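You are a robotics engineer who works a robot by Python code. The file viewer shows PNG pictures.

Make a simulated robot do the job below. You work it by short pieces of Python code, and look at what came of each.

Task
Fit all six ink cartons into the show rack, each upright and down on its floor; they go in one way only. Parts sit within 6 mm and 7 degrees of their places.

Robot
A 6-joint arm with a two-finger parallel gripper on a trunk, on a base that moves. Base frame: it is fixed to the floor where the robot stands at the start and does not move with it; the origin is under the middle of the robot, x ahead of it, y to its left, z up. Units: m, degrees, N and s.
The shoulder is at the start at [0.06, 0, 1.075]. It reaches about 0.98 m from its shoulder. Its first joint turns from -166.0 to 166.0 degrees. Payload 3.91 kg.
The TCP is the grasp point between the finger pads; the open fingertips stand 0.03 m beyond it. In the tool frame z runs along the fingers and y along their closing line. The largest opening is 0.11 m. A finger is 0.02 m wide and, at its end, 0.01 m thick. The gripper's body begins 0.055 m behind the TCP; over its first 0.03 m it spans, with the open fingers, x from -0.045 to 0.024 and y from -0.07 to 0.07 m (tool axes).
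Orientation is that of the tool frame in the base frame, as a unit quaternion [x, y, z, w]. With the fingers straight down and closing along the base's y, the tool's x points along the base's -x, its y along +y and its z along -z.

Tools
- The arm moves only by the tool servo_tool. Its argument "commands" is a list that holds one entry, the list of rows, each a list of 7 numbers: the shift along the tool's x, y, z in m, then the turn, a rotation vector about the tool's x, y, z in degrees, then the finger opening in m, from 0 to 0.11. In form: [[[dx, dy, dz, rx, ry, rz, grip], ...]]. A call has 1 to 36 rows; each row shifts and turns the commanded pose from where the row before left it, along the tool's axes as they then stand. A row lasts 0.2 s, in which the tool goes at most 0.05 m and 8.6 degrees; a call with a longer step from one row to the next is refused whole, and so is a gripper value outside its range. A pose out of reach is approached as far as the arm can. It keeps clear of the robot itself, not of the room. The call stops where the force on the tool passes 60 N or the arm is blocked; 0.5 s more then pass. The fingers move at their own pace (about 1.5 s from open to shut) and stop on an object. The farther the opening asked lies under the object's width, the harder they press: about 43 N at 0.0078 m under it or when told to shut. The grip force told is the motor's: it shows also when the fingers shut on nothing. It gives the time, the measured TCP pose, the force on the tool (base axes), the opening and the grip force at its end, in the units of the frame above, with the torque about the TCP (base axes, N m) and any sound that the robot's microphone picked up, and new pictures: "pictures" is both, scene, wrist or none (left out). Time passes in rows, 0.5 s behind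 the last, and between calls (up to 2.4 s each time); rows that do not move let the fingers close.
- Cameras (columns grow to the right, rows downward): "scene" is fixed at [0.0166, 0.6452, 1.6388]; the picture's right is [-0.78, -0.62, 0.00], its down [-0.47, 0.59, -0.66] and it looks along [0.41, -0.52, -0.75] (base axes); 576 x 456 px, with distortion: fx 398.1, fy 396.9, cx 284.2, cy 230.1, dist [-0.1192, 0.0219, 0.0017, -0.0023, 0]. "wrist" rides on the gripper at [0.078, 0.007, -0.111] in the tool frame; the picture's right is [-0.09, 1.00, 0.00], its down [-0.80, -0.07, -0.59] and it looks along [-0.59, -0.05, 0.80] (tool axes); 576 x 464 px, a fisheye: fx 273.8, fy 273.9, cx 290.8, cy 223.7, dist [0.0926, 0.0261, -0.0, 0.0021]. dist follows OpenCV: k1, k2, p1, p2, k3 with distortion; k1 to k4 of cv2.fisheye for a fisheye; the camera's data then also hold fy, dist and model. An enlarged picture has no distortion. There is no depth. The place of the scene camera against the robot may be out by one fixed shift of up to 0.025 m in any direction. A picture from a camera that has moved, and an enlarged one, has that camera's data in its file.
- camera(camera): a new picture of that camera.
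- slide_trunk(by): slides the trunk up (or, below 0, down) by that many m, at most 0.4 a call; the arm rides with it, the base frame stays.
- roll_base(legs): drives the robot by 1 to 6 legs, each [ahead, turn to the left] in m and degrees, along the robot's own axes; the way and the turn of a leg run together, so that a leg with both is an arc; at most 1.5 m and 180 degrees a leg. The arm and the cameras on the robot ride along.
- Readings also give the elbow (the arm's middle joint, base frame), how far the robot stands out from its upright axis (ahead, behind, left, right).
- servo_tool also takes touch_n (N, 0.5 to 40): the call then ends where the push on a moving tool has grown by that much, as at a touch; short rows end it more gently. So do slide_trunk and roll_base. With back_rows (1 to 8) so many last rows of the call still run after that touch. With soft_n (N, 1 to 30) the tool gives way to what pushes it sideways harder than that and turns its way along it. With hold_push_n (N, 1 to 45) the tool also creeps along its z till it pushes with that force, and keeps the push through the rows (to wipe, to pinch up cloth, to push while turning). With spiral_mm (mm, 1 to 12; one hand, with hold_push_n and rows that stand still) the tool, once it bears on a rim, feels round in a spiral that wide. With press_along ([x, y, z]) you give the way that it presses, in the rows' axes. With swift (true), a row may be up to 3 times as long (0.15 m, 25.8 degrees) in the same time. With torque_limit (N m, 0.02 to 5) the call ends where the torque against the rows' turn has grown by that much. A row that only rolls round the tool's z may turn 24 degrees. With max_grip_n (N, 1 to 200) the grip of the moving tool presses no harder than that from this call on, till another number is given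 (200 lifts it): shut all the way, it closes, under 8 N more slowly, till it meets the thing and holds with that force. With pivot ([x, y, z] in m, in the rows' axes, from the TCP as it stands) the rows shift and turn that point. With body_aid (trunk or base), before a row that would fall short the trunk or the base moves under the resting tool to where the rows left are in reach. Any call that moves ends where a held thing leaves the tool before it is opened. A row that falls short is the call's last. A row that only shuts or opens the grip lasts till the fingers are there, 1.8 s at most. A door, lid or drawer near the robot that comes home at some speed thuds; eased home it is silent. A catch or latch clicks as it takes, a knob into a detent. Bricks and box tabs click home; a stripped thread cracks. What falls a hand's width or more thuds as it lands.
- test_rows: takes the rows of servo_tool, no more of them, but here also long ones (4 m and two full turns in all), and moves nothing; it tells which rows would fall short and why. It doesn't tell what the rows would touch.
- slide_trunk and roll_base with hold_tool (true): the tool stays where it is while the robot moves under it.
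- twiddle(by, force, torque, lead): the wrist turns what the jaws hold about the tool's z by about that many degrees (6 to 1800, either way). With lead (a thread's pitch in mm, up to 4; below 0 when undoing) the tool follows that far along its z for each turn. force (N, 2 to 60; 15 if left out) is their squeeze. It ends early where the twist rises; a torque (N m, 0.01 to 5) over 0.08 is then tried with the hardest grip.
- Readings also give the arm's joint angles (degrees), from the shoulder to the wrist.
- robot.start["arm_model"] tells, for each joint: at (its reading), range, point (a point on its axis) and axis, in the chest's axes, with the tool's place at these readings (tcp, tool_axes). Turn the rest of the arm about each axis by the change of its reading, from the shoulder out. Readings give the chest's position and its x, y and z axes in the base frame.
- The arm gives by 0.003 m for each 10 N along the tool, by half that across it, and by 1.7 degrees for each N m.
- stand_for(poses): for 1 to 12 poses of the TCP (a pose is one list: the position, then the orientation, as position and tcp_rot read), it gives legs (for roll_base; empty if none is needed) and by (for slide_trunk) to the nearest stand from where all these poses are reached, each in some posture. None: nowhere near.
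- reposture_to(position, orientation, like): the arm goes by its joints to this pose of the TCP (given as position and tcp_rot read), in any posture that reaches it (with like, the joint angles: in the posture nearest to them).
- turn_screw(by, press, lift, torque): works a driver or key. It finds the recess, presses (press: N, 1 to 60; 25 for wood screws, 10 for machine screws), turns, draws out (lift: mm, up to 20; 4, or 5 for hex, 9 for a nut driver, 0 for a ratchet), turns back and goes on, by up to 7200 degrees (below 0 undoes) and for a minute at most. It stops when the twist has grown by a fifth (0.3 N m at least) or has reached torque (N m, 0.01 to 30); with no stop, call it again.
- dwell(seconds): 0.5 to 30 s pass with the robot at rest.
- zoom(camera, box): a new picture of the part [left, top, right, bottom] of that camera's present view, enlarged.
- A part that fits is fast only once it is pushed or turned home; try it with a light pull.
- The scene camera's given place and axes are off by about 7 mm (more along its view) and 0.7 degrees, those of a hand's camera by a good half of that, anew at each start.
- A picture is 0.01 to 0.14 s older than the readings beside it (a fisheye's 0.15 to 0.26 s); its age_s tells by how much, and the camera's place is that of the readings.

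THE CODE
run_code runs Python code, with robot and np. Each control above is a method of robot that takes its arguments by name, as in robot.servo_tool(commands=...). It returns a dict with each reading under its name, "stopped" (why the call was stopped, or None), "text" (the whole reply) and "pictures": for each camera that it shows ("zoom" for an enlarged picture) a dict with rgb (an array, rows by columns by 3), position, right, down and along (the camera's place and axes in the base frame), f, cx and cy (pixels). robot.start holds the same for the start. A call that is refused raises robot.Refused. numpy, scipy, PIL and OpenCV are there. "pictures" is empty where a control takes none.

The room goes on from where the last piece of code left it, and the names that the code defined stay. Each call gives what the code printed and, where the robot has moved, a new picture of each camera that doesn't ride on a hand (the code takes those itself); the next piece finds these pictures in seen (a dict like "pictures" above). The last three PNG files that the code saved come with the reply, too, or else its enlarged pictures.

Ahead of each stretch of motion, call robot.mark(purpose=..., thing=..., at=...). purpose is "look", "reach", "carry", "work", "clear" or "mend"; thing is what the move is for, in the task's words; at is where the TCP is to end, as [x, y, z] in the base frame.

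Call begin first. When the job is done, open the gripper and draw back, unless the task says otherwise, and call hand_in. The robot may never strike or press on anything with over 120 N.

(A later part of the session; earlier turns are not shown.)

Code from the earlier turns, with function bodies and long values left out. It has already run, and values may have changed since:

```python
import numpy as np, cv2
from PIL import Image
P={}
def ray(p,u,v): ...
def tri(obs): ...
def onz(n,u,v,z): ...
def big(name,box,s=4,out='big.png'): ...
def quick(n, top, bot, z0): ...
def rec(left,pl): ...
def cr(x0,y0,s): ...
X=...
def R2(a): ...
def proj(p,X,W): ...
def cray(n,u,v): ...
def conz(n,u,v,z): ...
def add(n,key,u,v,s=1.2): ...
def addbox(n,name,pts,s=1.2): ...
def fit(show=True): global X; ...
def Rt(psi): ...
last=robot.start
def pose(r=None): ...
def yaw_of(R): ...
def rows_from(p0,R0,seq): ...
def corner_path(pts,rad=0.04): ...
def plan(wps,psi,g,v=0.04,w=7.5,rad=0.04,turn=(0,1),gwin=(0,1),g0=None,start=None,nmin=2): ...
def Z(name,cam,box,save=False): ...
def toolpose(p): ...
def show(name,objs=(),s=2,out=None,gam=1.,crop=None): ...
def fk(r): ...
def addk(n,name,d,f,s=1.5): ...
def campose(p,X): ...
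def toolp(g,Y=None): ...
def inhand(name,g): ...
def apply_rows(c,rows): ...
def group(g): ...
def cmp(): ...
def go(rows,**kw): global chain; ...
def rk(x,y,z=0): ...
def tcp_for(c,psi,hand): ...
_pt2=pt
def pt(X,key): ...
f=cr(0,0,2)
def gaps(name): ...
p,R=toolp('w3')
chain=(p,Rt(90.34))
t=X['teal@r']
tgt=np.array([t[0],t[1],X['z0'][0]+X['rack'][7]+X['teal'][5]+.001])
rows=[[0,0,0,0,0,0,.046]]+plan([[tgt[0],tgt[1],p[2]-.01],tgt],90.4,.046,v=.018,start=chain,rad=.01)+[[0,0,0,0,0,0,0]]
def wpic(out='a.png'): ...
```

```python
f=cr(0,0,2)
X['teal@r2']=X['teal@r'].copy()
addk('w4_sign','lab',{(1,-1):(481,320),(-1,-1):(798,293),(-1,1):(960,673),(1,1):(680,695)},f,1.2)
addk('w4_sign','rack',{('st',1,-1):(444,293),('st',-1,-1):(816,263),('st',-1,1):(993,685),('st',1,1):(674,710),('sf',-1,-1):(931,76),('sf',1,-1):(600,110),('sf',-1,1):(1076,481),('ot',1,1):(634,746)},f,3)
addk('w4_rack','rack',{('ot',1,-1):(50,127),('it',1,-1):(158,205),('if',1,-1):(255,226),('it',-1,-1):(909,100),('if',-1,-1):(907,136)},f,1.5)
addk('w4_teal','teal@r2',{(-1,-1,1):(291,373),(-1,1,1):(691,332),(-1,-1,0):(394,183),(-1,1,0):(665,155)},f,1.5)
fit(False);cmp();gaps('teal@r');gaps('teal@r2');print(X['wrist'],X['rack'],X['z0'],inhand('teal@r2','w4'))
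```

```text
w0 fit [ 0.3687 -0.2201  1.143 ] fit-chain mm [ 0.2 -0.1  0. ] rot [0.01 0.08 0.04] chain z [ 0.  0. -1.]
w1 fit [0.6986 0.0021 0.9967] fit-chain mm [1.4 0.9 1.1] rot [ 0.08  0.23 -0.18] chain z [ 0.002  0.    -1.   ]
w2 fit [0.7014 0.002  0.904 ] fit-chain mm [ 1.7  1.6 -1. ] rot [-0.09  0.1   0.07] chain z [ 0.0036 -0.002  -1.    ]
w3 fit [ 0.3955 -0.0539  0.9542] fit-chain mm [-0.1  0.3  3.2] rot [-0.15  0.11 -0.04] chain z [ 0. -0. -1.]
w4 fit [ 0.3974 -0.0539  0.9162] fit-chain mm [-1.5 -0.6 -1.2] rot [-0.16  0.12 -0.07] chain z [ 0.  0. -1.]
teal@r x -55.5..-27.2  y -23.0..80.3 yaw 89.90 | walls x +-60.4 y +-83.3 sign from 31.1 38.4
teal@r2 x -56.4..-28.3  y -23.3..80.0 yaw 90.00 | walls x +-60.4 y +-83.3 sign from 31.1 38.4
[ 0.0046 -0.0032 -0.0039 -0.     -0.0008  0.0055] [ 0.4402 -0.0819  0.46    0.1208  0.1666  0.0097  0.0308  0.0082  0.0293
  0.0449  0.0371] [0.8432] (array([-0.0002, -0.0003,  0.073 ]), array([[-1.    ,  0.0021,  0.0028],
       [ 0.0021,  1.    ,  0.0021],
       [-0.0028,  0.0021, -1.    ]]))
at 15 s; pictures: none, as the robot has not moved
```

```python
def rel(ds,g,dpsi=0):
    # world-frame steps -> rows
    R=chain[1];return [[*(R.T@np.array(d,float)),0,0,0,g] for d in ds]
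def fl(rows): return [[float(round(a,6)) for a in r] for r in rows]
p=toolp('w4')[0]
robot.mark(purpose='mend',thing='teal ink carton',at=(p+[-.0034,.0026,0]).tolist())
go(fl(rel([(-.0008,.0006,.002),(-.0026,.002,0),(0,0,-.0025)],0)),touch_n=5)
Z('w5_rack','wrist',[45,0,375,310]);Z('w5_teal','wrist',[195,75,375,255]);Z('w5_sign','wrist',[105,190,215,300]);group('w5')
print(toolp('w5')[0])
show('w5_rack',['rack'],gam=.6);show('w5_teal',gam=.6);show('w5_sign',gam=.7)
```

```text
3 rows; stopped stopped in row 3: the force on the tool changed by as much as was asked; the commanded pose now lies on the row's line, as far along as the tool got | p [ 0.3962 -0.0505  0.9168] yaw 90.32 z [-0.0028 -0.0028 -1.    ] F [-1.0, -3.4, 1.0] T [-0.04, -0.01, 0.03] grip 0.0271 33.9 J [8.5, 17.6, 0.0, 138.7, -0.6, 23.8, -98.3]
["joints allow a turn about the tool's z of: [270.0, -70.0]", "stopped in row 3: the force on the tool changed by as much as was asked; the commanded pose now lies on the row's line, as far along as the tool got"]
chain [ 0.3955 -0.0507  0.9169] 90.40
[ 0.3955 -0.052   0.9148]
at 17 s; pictures: scene, w5_rack.png, w5_teal.png, w5_sign.png
```

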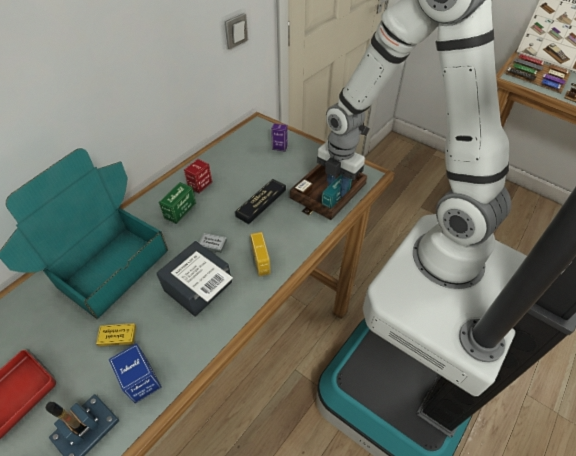

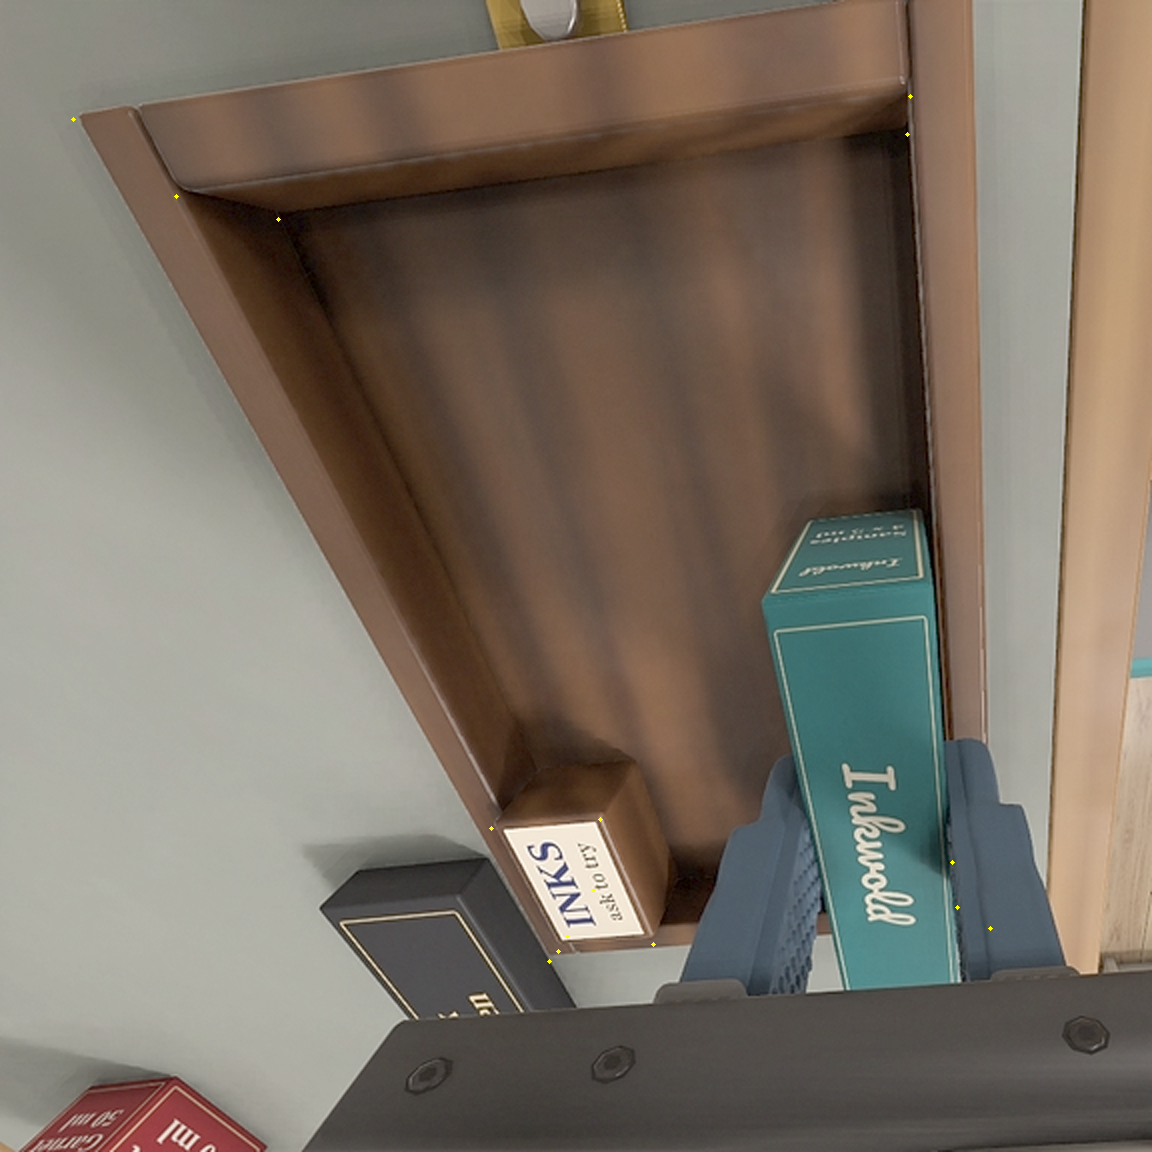

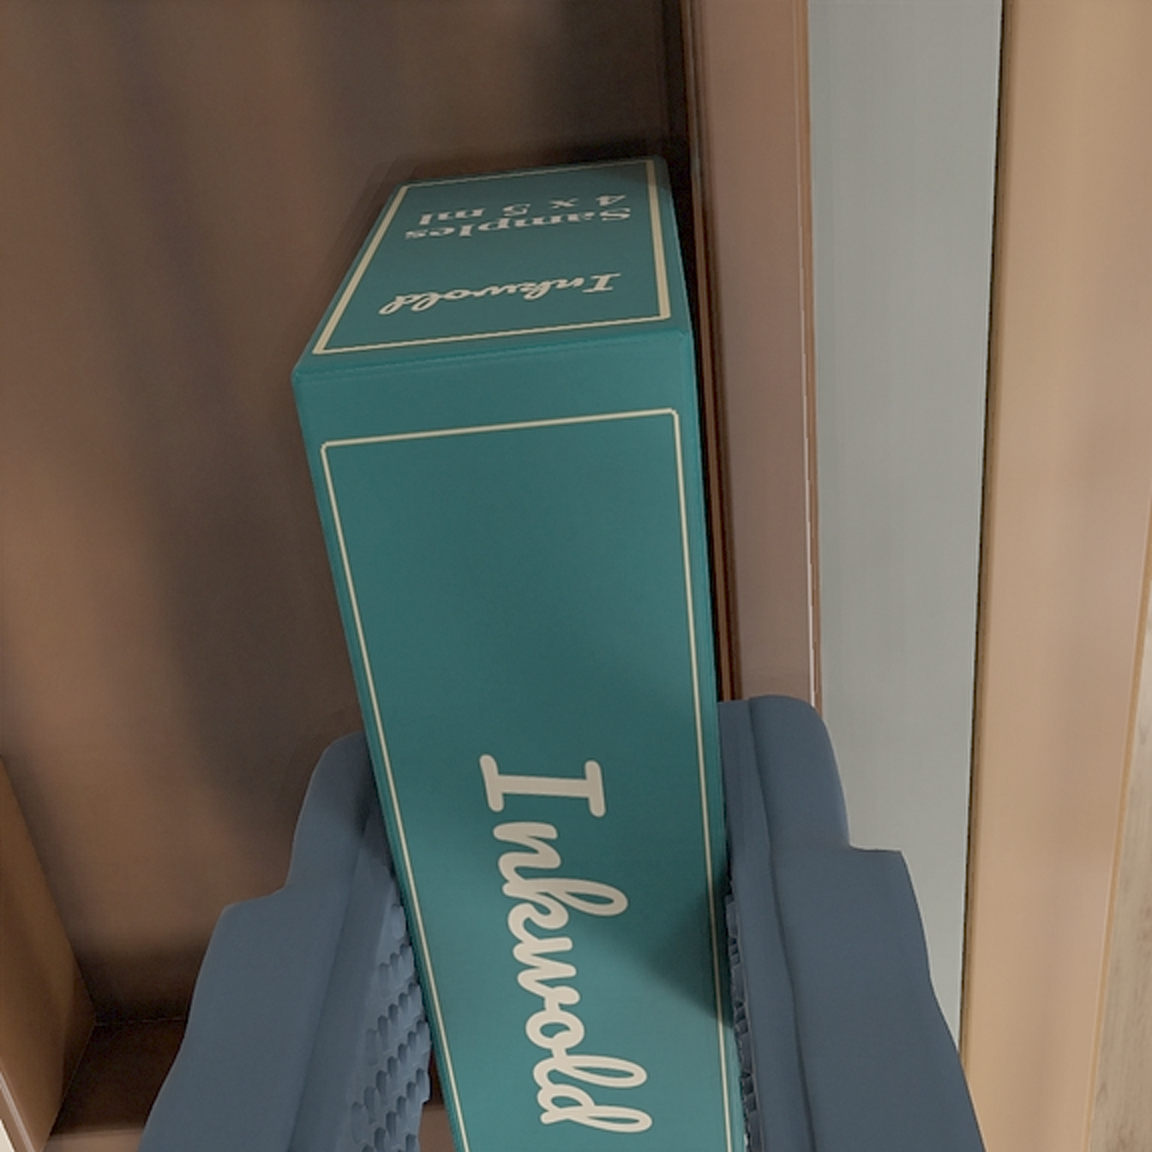

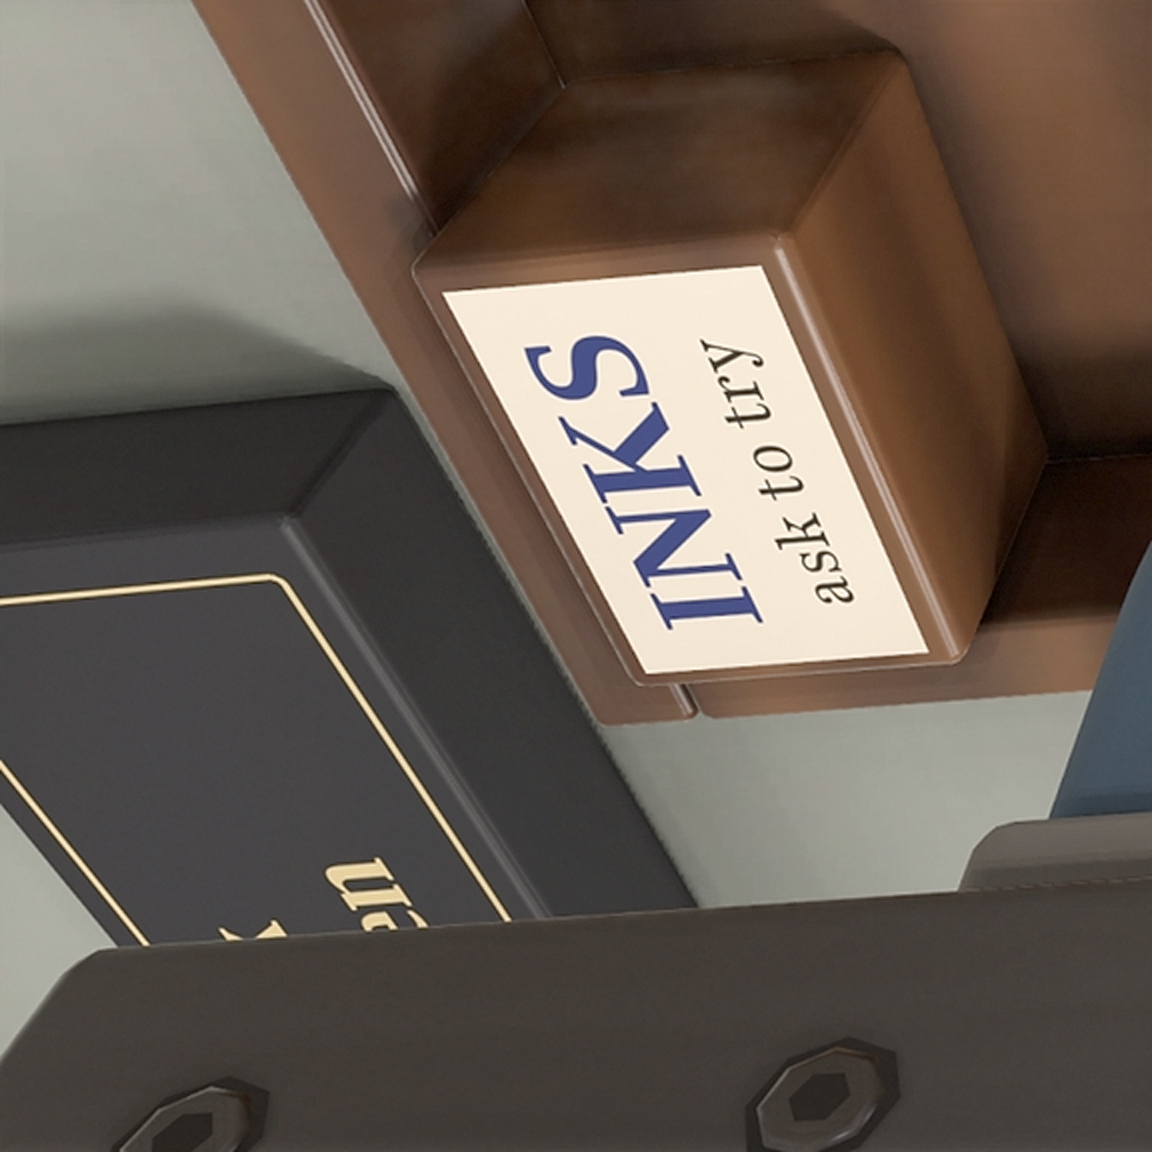

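```python
f=cr(0,0,2)
X['teal@r3']=X['teal@r2'].copy()
addk('w5_sign','lab',{(1,-1):(443,292),(-1,-1):(762,265),(-1,1):(928,652),(1,1):(645,674)},f,1.2)
addk('w5_sign','rack',{('st',1,-1):(406,265),('st',-1,-1):(780,235),('st',-1,1):(961,664),('st',1,1):(639,689),('sf',-1,-1):(901,48),('sf',1,-1):(565,85),('sf',-1,1):(1047,463),('ot',1,1):(601,726)},f,3)
addk('w5_rack','rack',{('ot',1,-1):(77,115),('it',1,-1):(182,191),('if',1,-1):(281,214),('it',-1,-1):(910,88),('if',-1,-1):(908,127)},f,1.5)
addk('w5_teal','teal@r3',{(-1,-1,1):(291,373),(-1,1,1):(691,332),(-1,-1,0):(394,183),(-1,1,0):(665,155)},f,1.5)
fit(False);cmp();gaps('teal@r3');print(X['wrist'],X['rack'],X['z0'],inhand('teal@r3','w5'))
```

```text
w0 fit [ 0.3687 -0.2203  1.1429] fit-chain mm [ 0.2 -0.3 -0.1] rot [0.02 0.08 0.05] chain z [ 0.  0. -1.]
w1 fit [0.6986 0.0021 0.9965] fit-chain mm [1.4 0.9 0.9] rot [ 0.09  0.24 -0.18] chain z [ 0.002  0.    -1.   ]
w2 fit [0.7014 0.0019 0.9038] fit-chain mm [ 1.7  1.6 -1.2] rot [-0.07  0.11  0.07] chain z [ 0.0036 -0.002  -1.    ]
w3 fit [ 0.3955 -0.0541  0.9539] fit-chain mm [-0.1  0.2  2.9] rot [-0.16  0.12 -0.04] chain z [ 0. -0. -1.]
w4 fit [ 0.3974 -0.0541  0.916 ] fit-chain mm [-1.4 -0.8 -1.5] rot [-0.17  0.13 -0.07] chain z [ 0.  0. -1.]
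w5 fit [ 0.3956 -0.0514  0.9159] fit-chain mm [ 0.1 -0.7 -1. ] rot [-0.25  0.1   0.02] chain z [ 0.  0. -1.]
teal@r3 x -58.3..-30.1  y -20.6..82.7 yaw 90.09 | walls x +-60.4 y +-83.3 sign from 31.1 38.4
[ 0.0047 -0.0032 -0.0039 -0.0001 -0.0011  0.0052] [ 0.4402 -0.0821  0.4705  0.1208  0.1666  0.0097  0.0308  0.0083  0.0293
  0.0449  0.0371] [0.8429] (array([-0.0003, -0.0003,  0.073 ]), array([[-1.    ,  0.0024,  0.0043],
       [ 0.0024,  1.    ,  0.0017],
       [-0.0043,  0.0018, -1.    ]]))
at 17 s; pictures: none, as the robot has not moved
```

```python
p=toolp('w5')[0];chain=(p+[0,.0005,.0003],Rt(90.42))
robot.mark(purpose='mend',thing='teal ink carton',at=(p+[-.002,0,0]).tolist())
go(fl(rel([(-.0022,-.0004,-.0003)],0)))
robot.mark(purpose='clear',thing='teal ink carton',at=(p+[-.002,0,0]).tolist())
go([[0,0,0,0,0,0,.044]])
t=X['red'];hov=np.array([t[0],t[1],.975])
robot.mark(purpose='reach',thing='red ink carton',at=[float(t[0]),float(t[1]),float(X['z0'][0]+t[5])])
c=chain[0]
rows=plan([[c[0],c[1],.99],[hov[0]-.02,hov[1]-.01,.99],hov],94.3,.07,g0=.044,gwin=(.3,1),turn=(.2,.9),start=chain,rad=[.04,.03])
go(rows)
w=wpic()
Z('s6_rack','scene',[281,135,377,231]);show('s6_rack',['teal@r3'],gam=.7)
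```

```text
1 rows; stopped None | p [ 0.3942 -0.0506  0.9159] yaw 90.16 z [ 0.     -0.0028 -1.    ] F [1.1, -2.1, -0.6] T [-0.08, -0.04, 0.0] grip 0.0271 33.5 J [8.6, 17.3, 0.0, 139.2, -0.4, 23.4, -98.5]
["joints allow a turn about the tool's z of: [270.0, -70.0]"]
chain [ 0.3934 -0.0513  0.9159] 90.42
1 rows; stopped None | p [ 0.3928 -0.0509  0.9154] yaw 90.16 z [ 0.     -0.0028 -1.    ] F [-0.2, 0.9, 1.0] T [0.01, -0.02, -0.02] grip 0.0443 0.1 J [8.5, 17.3, 0.0, 139.3, -0.4, 23.4, -98.4]
['mean force: [0.46, -0.72, 0.31]', "joints allow a turn about the tool's z of: [270.0, -70.0]"]
chain [ 0.3934 -0.0513  0.9159] 90.42
15 rows; stopped None | p [0.747 0.129 0.977] yaw 94.30 z [ 0.0014  0.0015 -1.    ] F [0.5, 1.1, 0.1] T [-0.01, 0.02, 0.0] grip 0.0702 0.1 J [-10.6, 52.8, 0.0, 59.3, 0.1, 67.8, -83.6]
["joints allow a turn about the tool's z of: [250.0, -80.0]"]
chain [0.7487 0.129  0.975 ] 94.30
cam tcp [0.7468 0.1279 0.9781] fk [0.7461 0.1285 0.9774]
at 21 s; pictures: scene, a.png, s6_rack.png
```

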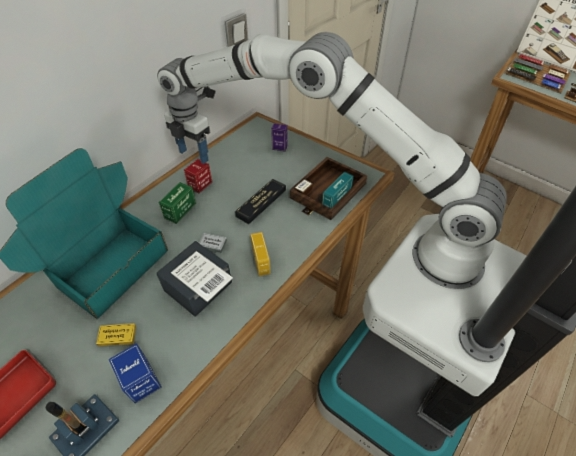

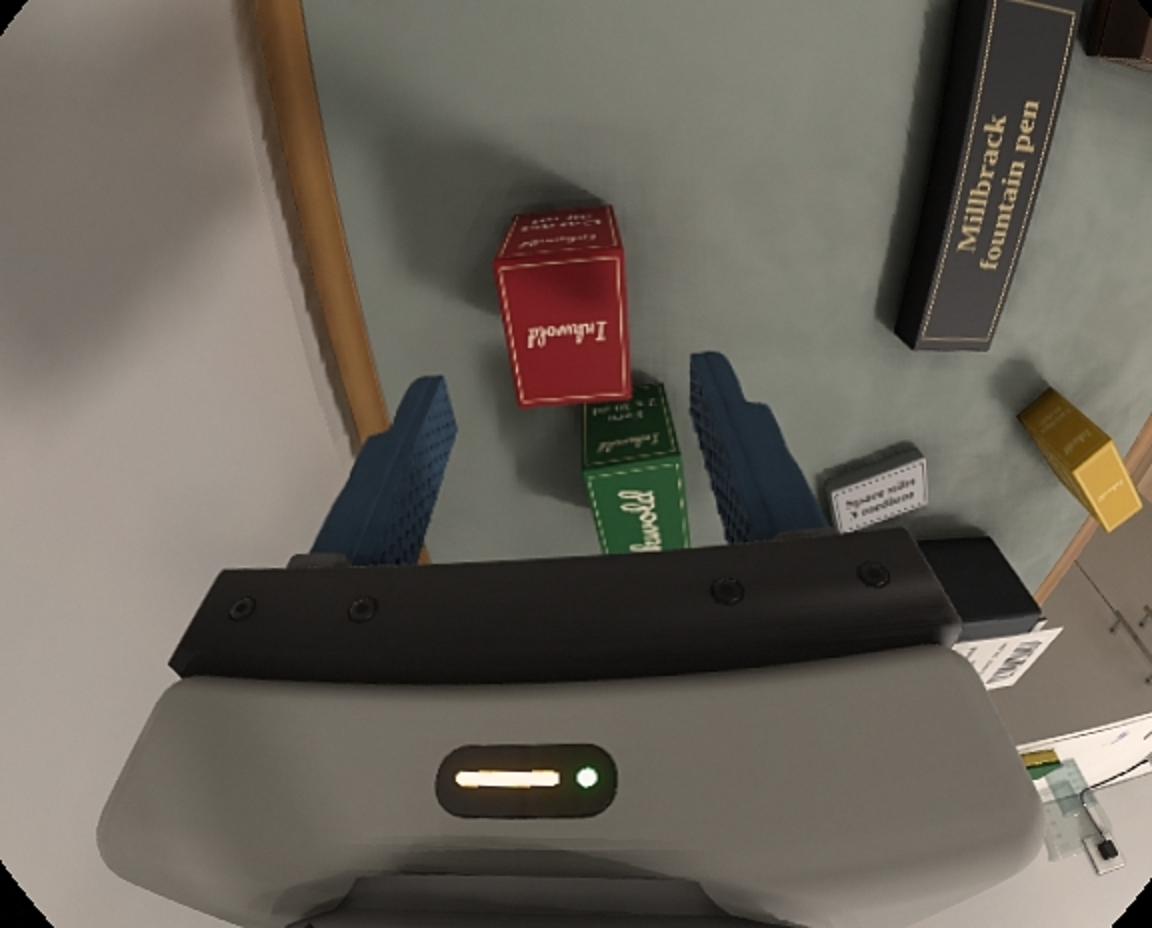

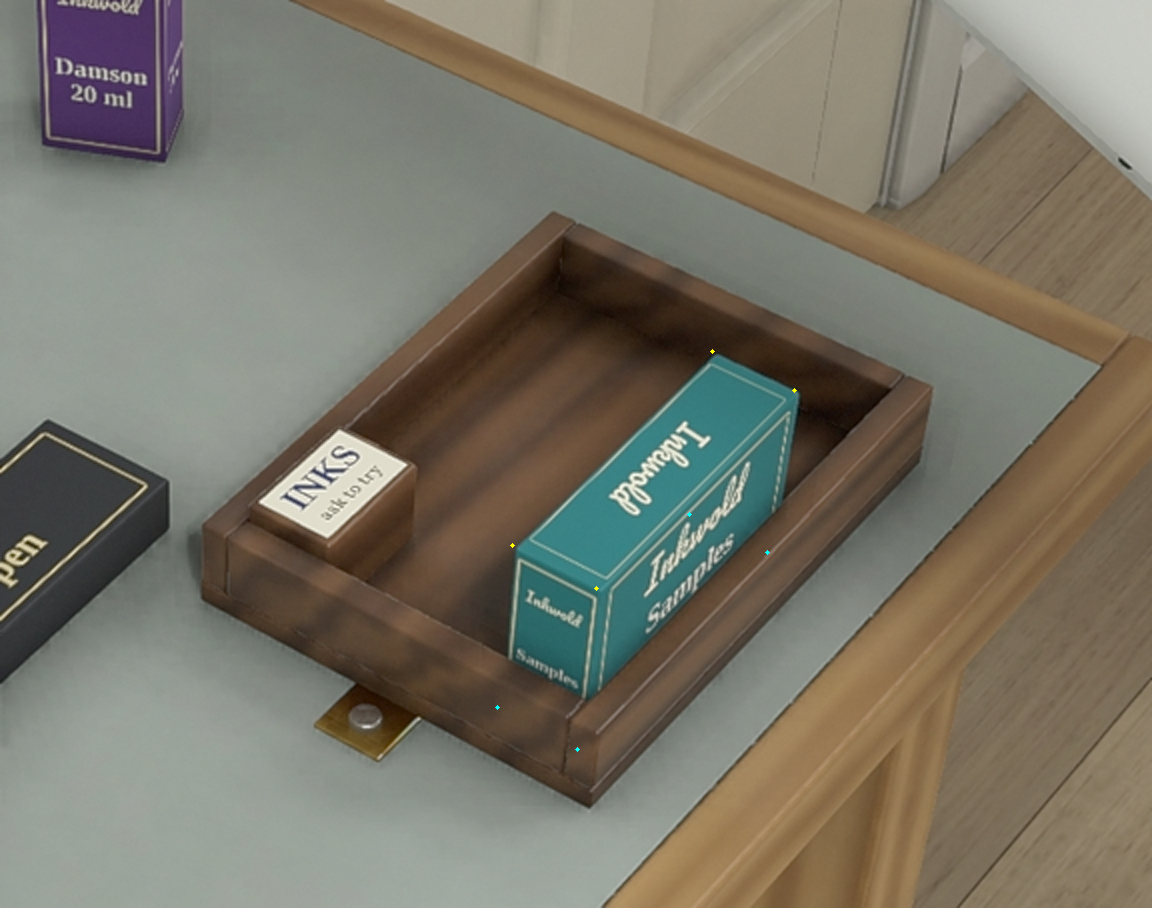

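```python
Z('w6_red','wrist',[225,90,385,280]);Z('w6_yel','wrist',[490,180,576,276]);group('w6')
show('w6_red',['red','green']);show('w6_yel',['yellow'])
```

```text
at 21 s; pictures: w6_red.png, w6_yel.png
```

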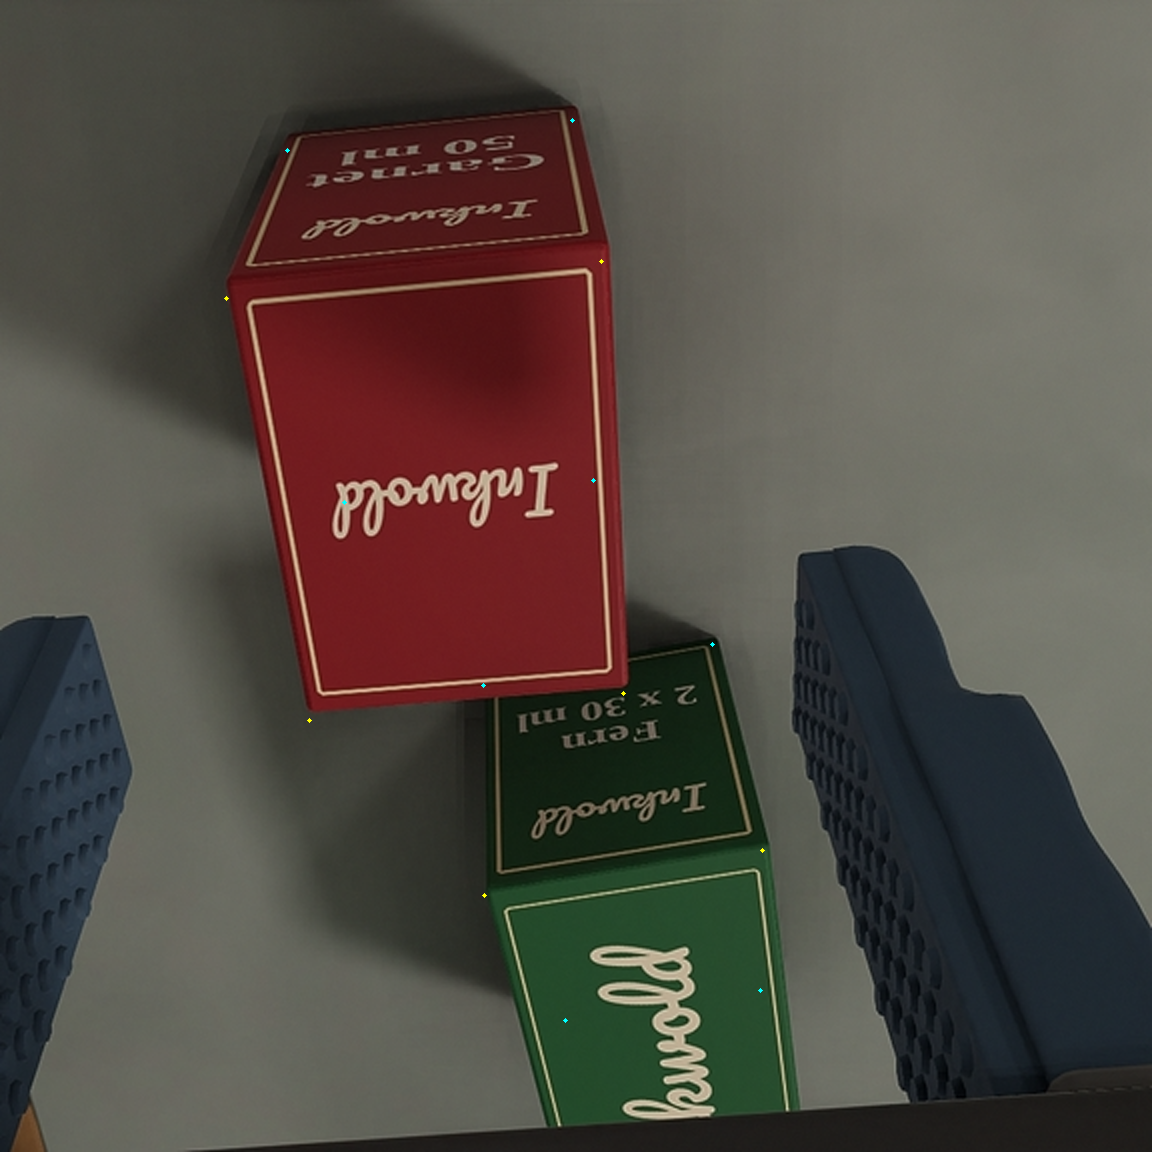

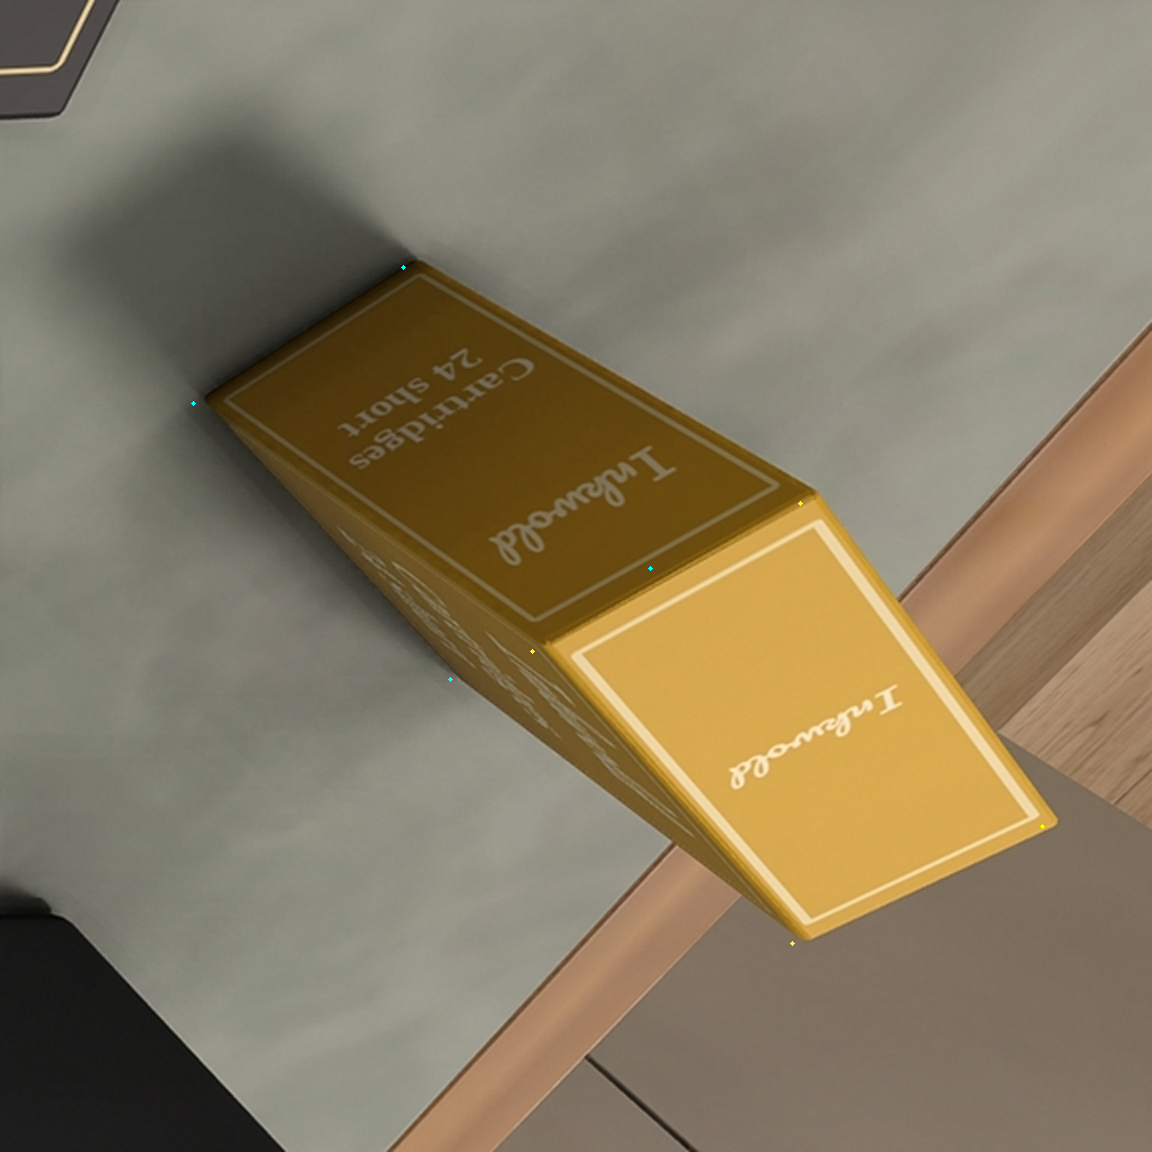

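```python
def addn(n,name,pts,s=1.5,f=cr(0,0,2)):
    for u,v,k in pts:
        u,v=f(u,v);ks=[(name,i,j,k) for i in(-1,1) for j in(-1,1)]
        d=[np.linalg.norm(proj(P[n],X,pt(X,q))[0]-[u,v]) for q in ks];add(n,ks[int(np.argmin(d))],u,v,s)
addn('w6_red','red',[(227,278,1),(609,243,1),(309,711,1),(628,684,1),(290,134,0),(577,105,0)])
addn('w6_red','green',[(488,889,1),(768,843,1),(717,637,0)])
addn('w6_yel','yellow',[(547,645,1),(818,494,1),(1060,823,1),(807,942,1),(202,398,0),(416,259,0)],3)
X['teal@r4']=X['teal@r3'].copy()
addn('s6_rack','teal@r4',[(717,354,1),(800,394,1),(517,549,1),(602,592,1)],1.2)
fit(False);cmp();gaps('teal@r4');print(X['wrist'],X['red'],X['z0'])
t=X['red'];tgt=np.array([t[0],t[1],X['z0'][0]+t[5]+.000])
def start(g,wgt=.5):
    # best guess of the commanded pose, between chain and picture
    p,R=toolp(g);return (wgt*p+(1-wgt)*chain[0],chain[1])
chain=start('w6',.7)
robot.mark(purpose='reach',thing='red ink carton',at=tgt.tolist())
go(plan([[tgt[0],tgt[1],.95],tgt],t[2],.07,v=.025,start=chain,rad=.01)+[[0,0,0,0,0,0,0]])
Z('w7_red','wrist',[175,110,415,310]);group('w7')
show('w7_red',['red','green'])
```

```text
w0 fit [ 0.3687 -0.2202  1.1428] fit-chain mm [ 0.2 -0.2 -0.2] rot [0.03 0.09 0.03] chain z [ 0.  0. -1.]
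w1 fit [0.6983 0.0016 0.9967] fit-chain mm [1.1 0.4 1. ] rot [ 0.09  0.24 -0.19] chain z [ 0.002  0.    -1.   ]
w2 fit [0.7011 0.0014 0.904 ] fit-chain mm [ 1.4  1.1 -1. ] rot [-0.08  0.1   0.06] chain z [ 0.0036 -0.002  -1.    ]
w3 fit [ 0.3955 -0.0543  0.9541] fit-chain mm [-0.  -0.   3.1] rot [-0.16  0.11 -0.06] chain z [ 0. -0. -1.]
w4 fit [ 0.3975 -0.0542  0.9161] fit-chain mm [-1.4 -1.  -1.3] rot [-0.17  0.12 -0.08] chain z [ 0.  0. -1.]
w5 fit [ 0.3956 -0.0515  0.9161] fit-chain mm [ 0.1 -0.9 -0.9] rot [-0.25  0.09  0.  ] chain z [ 0.  0. -1.]
w6 fit [0.7471 0.1292 0.9775] fit-chain mm [-1.6  0.2  2.5] rot [ 0.04  0.02 -0.1 ] chain z [ 0.  0. -1.]
teal@r4 x -60.4..-32.3  y -20.1..83.1 yaw 90.04 | walls x +-60.3 y +-83.2 sign from 31.1 38.4
[ 0.0046 -0.0031 -0.0037  0.     -0.0012  0.0056] [ 0.7485  0.1283 94.1073  0.0579  0.0431  0.0692] [0.8432]
5 rows; stopped None | p [0.7483 0.1281 0.9114] yaw 94.30 z [-0.0015  0.0014 -1.    ] F [-0.8, -0.1, 0.3] T [-0.02, 0.02, -0.01] grip 0.0433 33.5 J [-10.5, 57.3, 0.0, 61.1, 0.2, 61.7, -83.8]
["joints allow a turn about the tool's z of: [250.0, -80.0]"]
chain [0.7485 0.1283 0.9124] 94.11
at 24 s; pictures: scene, w7_red.png
```

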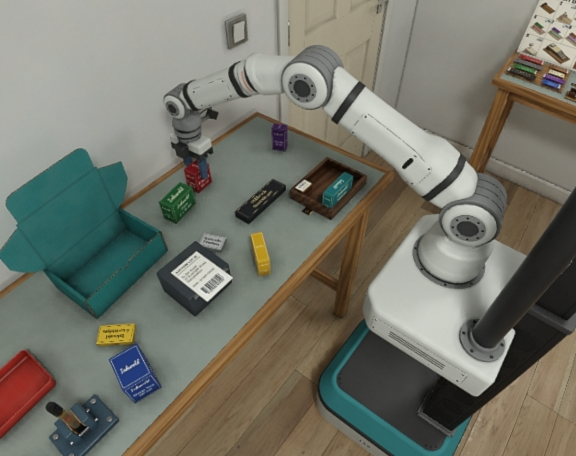

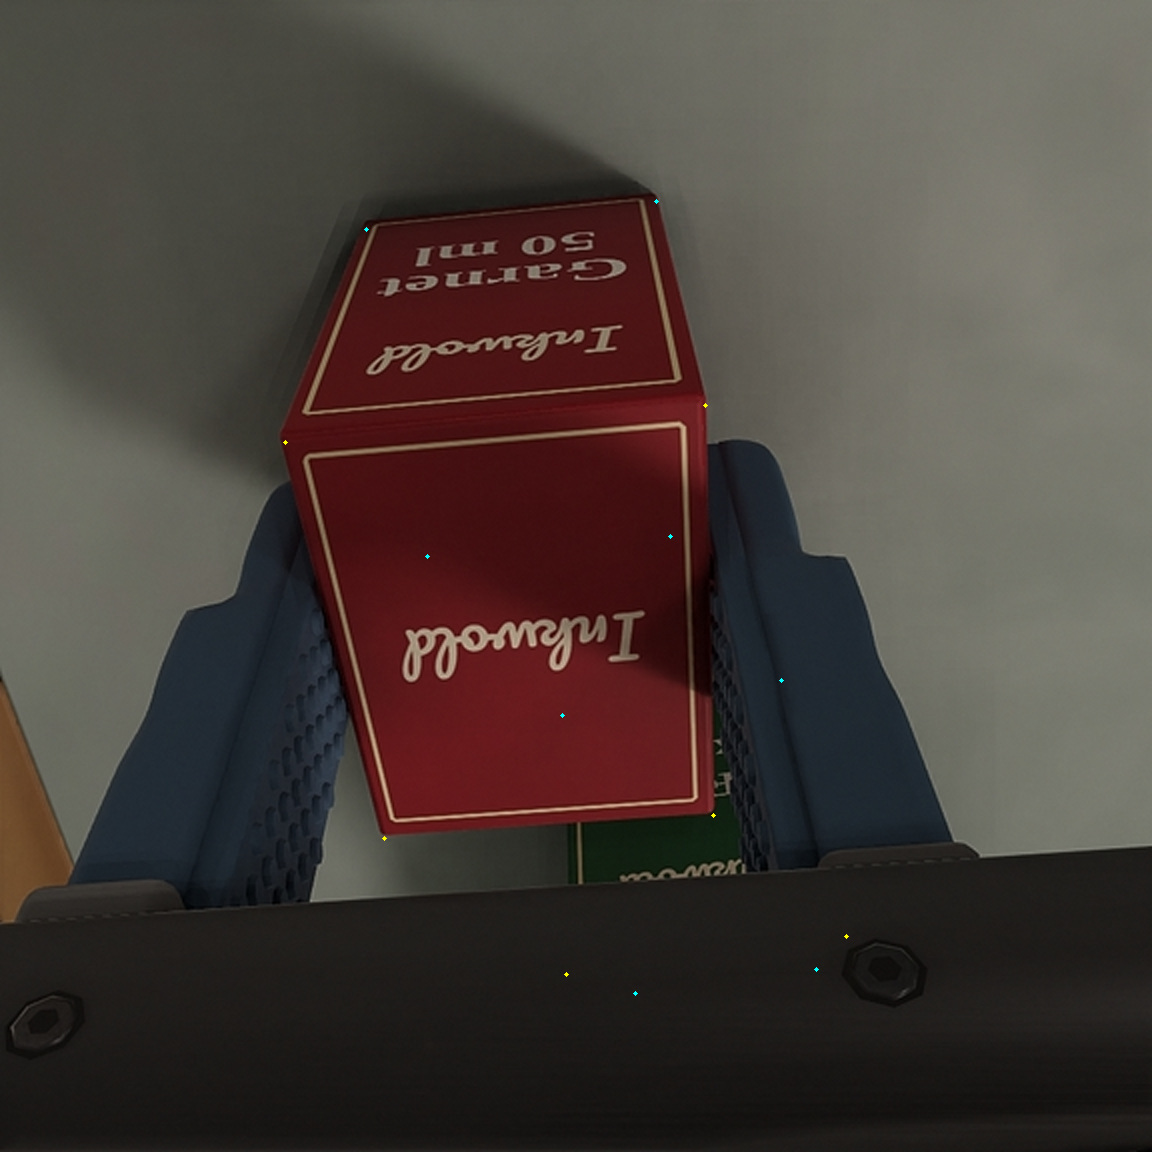

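```python
X['red@g']=X['red'][:3].copy()
addn('w7_red','red@g',[(282,434,1),(705,396,1),(382,836,1),(715,812,1),(366,221,0),(656,193,0)])
fit(False);hand=inhand('red@g','w7');print(hand,toolp('w7')[0])
psi=X['rack'][2]
hov=tcp_for(rk(.003,.0585,.052),psi,hand);fin=tcp_for(rk(-.0006,.0608,X['rack'][7]),psi,hand)
chain=start('w7',.5);c=chain[0]
robot.mark(purpose='carry',thing='red ink carton',at=fin.tolist())
rows=plan([[c[0],c[1],.995],[hov[0]+.003,hov[1],.995],hov],psi,0.0,turn=(.12,.85),start=chain,rad=[.05,.05])
print(hov,robot.test_rows(commands=[rows])['text'])
go(rows)
w=wpic()
```

```text
(array([ 0.0004, -0.0002,  0.0682]), array([[-1.    , -0.0002, -0.0007],
       [-0.0002,  1.    ,  0.0009],
       [ 0.0007,  0.0009, -1.    ]])) [0.7484 0.1273 0.9114]
[ 0.4431 -0.0236  0.9634] every row is in reach
24 rows; stopped None | p [ 0.4429 -0.0245  0.964 ] yaw 0.46 z [-0.006 -0.002 -1.   ] F [-0.1, 0.9, -1.1] T [0.0, -0.02, 0.07] grip 0.0432 34.0 J [3.4, 15.4, 0.0, 129.8, -0.4, 35.0, -3.7]
["joints allow a turn about the tool's z of: [170.0, -170.0]"]
chain [ 0.4431 -0.0236  0.9634] 0.42
cam tcp [ 0.4441 -0.0231  0.9625] fk [ 0.4428 -0.0238  0.9631]
at 29 s; pictures: scene, a.png
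```

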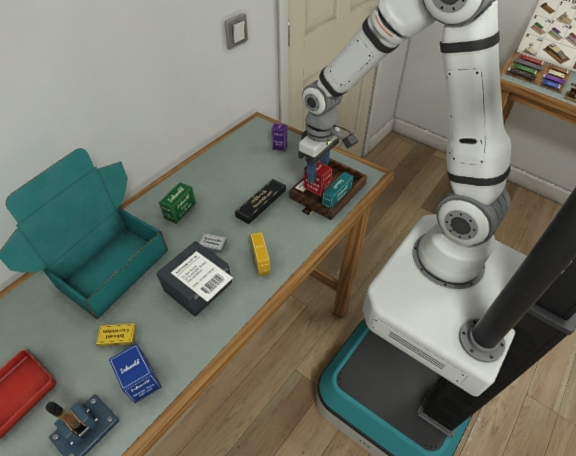

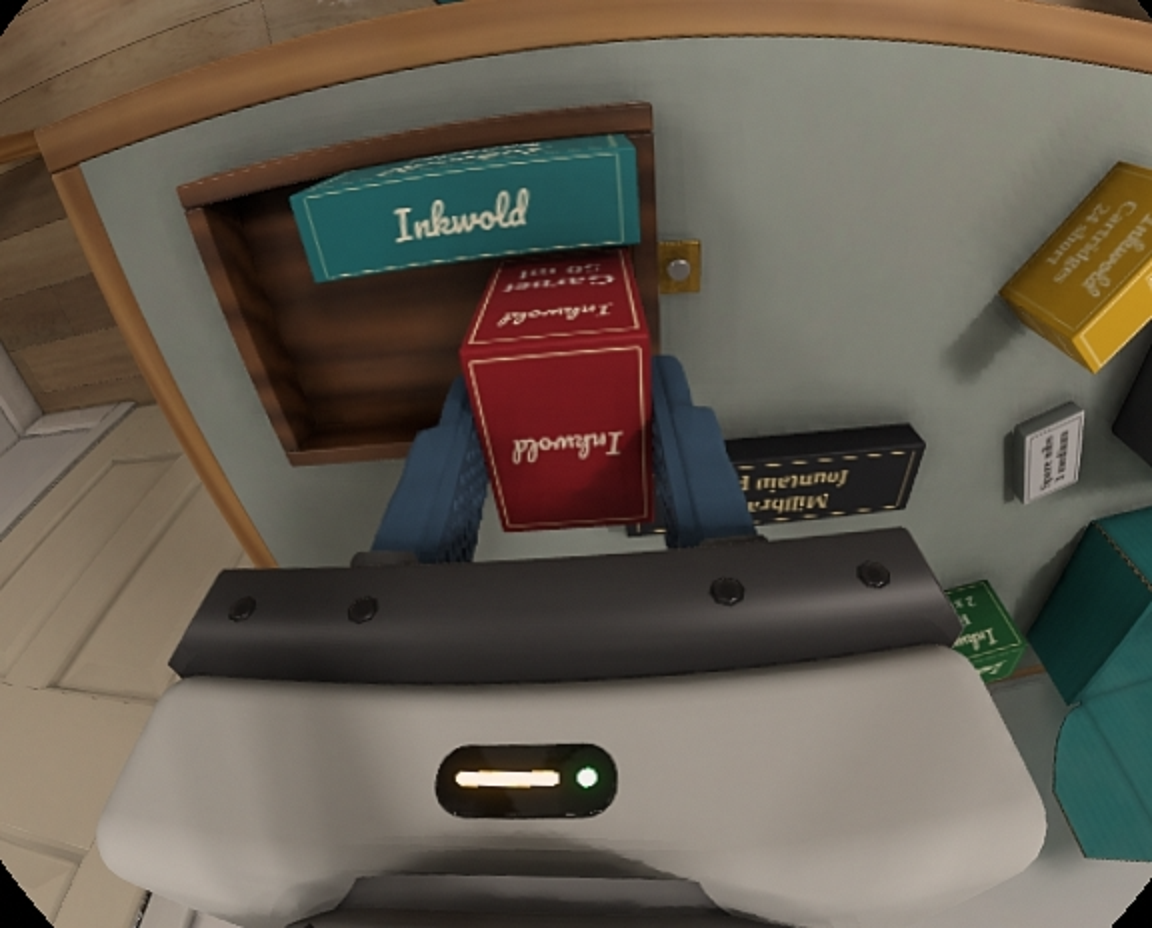

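```python
Z('w8_red','wrist',[175,110,415,310]);Z('w8_l','wrist',[225,35,365,175]);Z('w8_r','wrist',[80,80,240,240]);group('w8')
show('w8_red');show('w8_l',['rack','teal@r4'],gam=.7);show('w8_r',['rack','teal@r4'],gam=.7)
```

```text
at 29 s; pictures: w8_red.png, w8_l.png, w8_r.png
```

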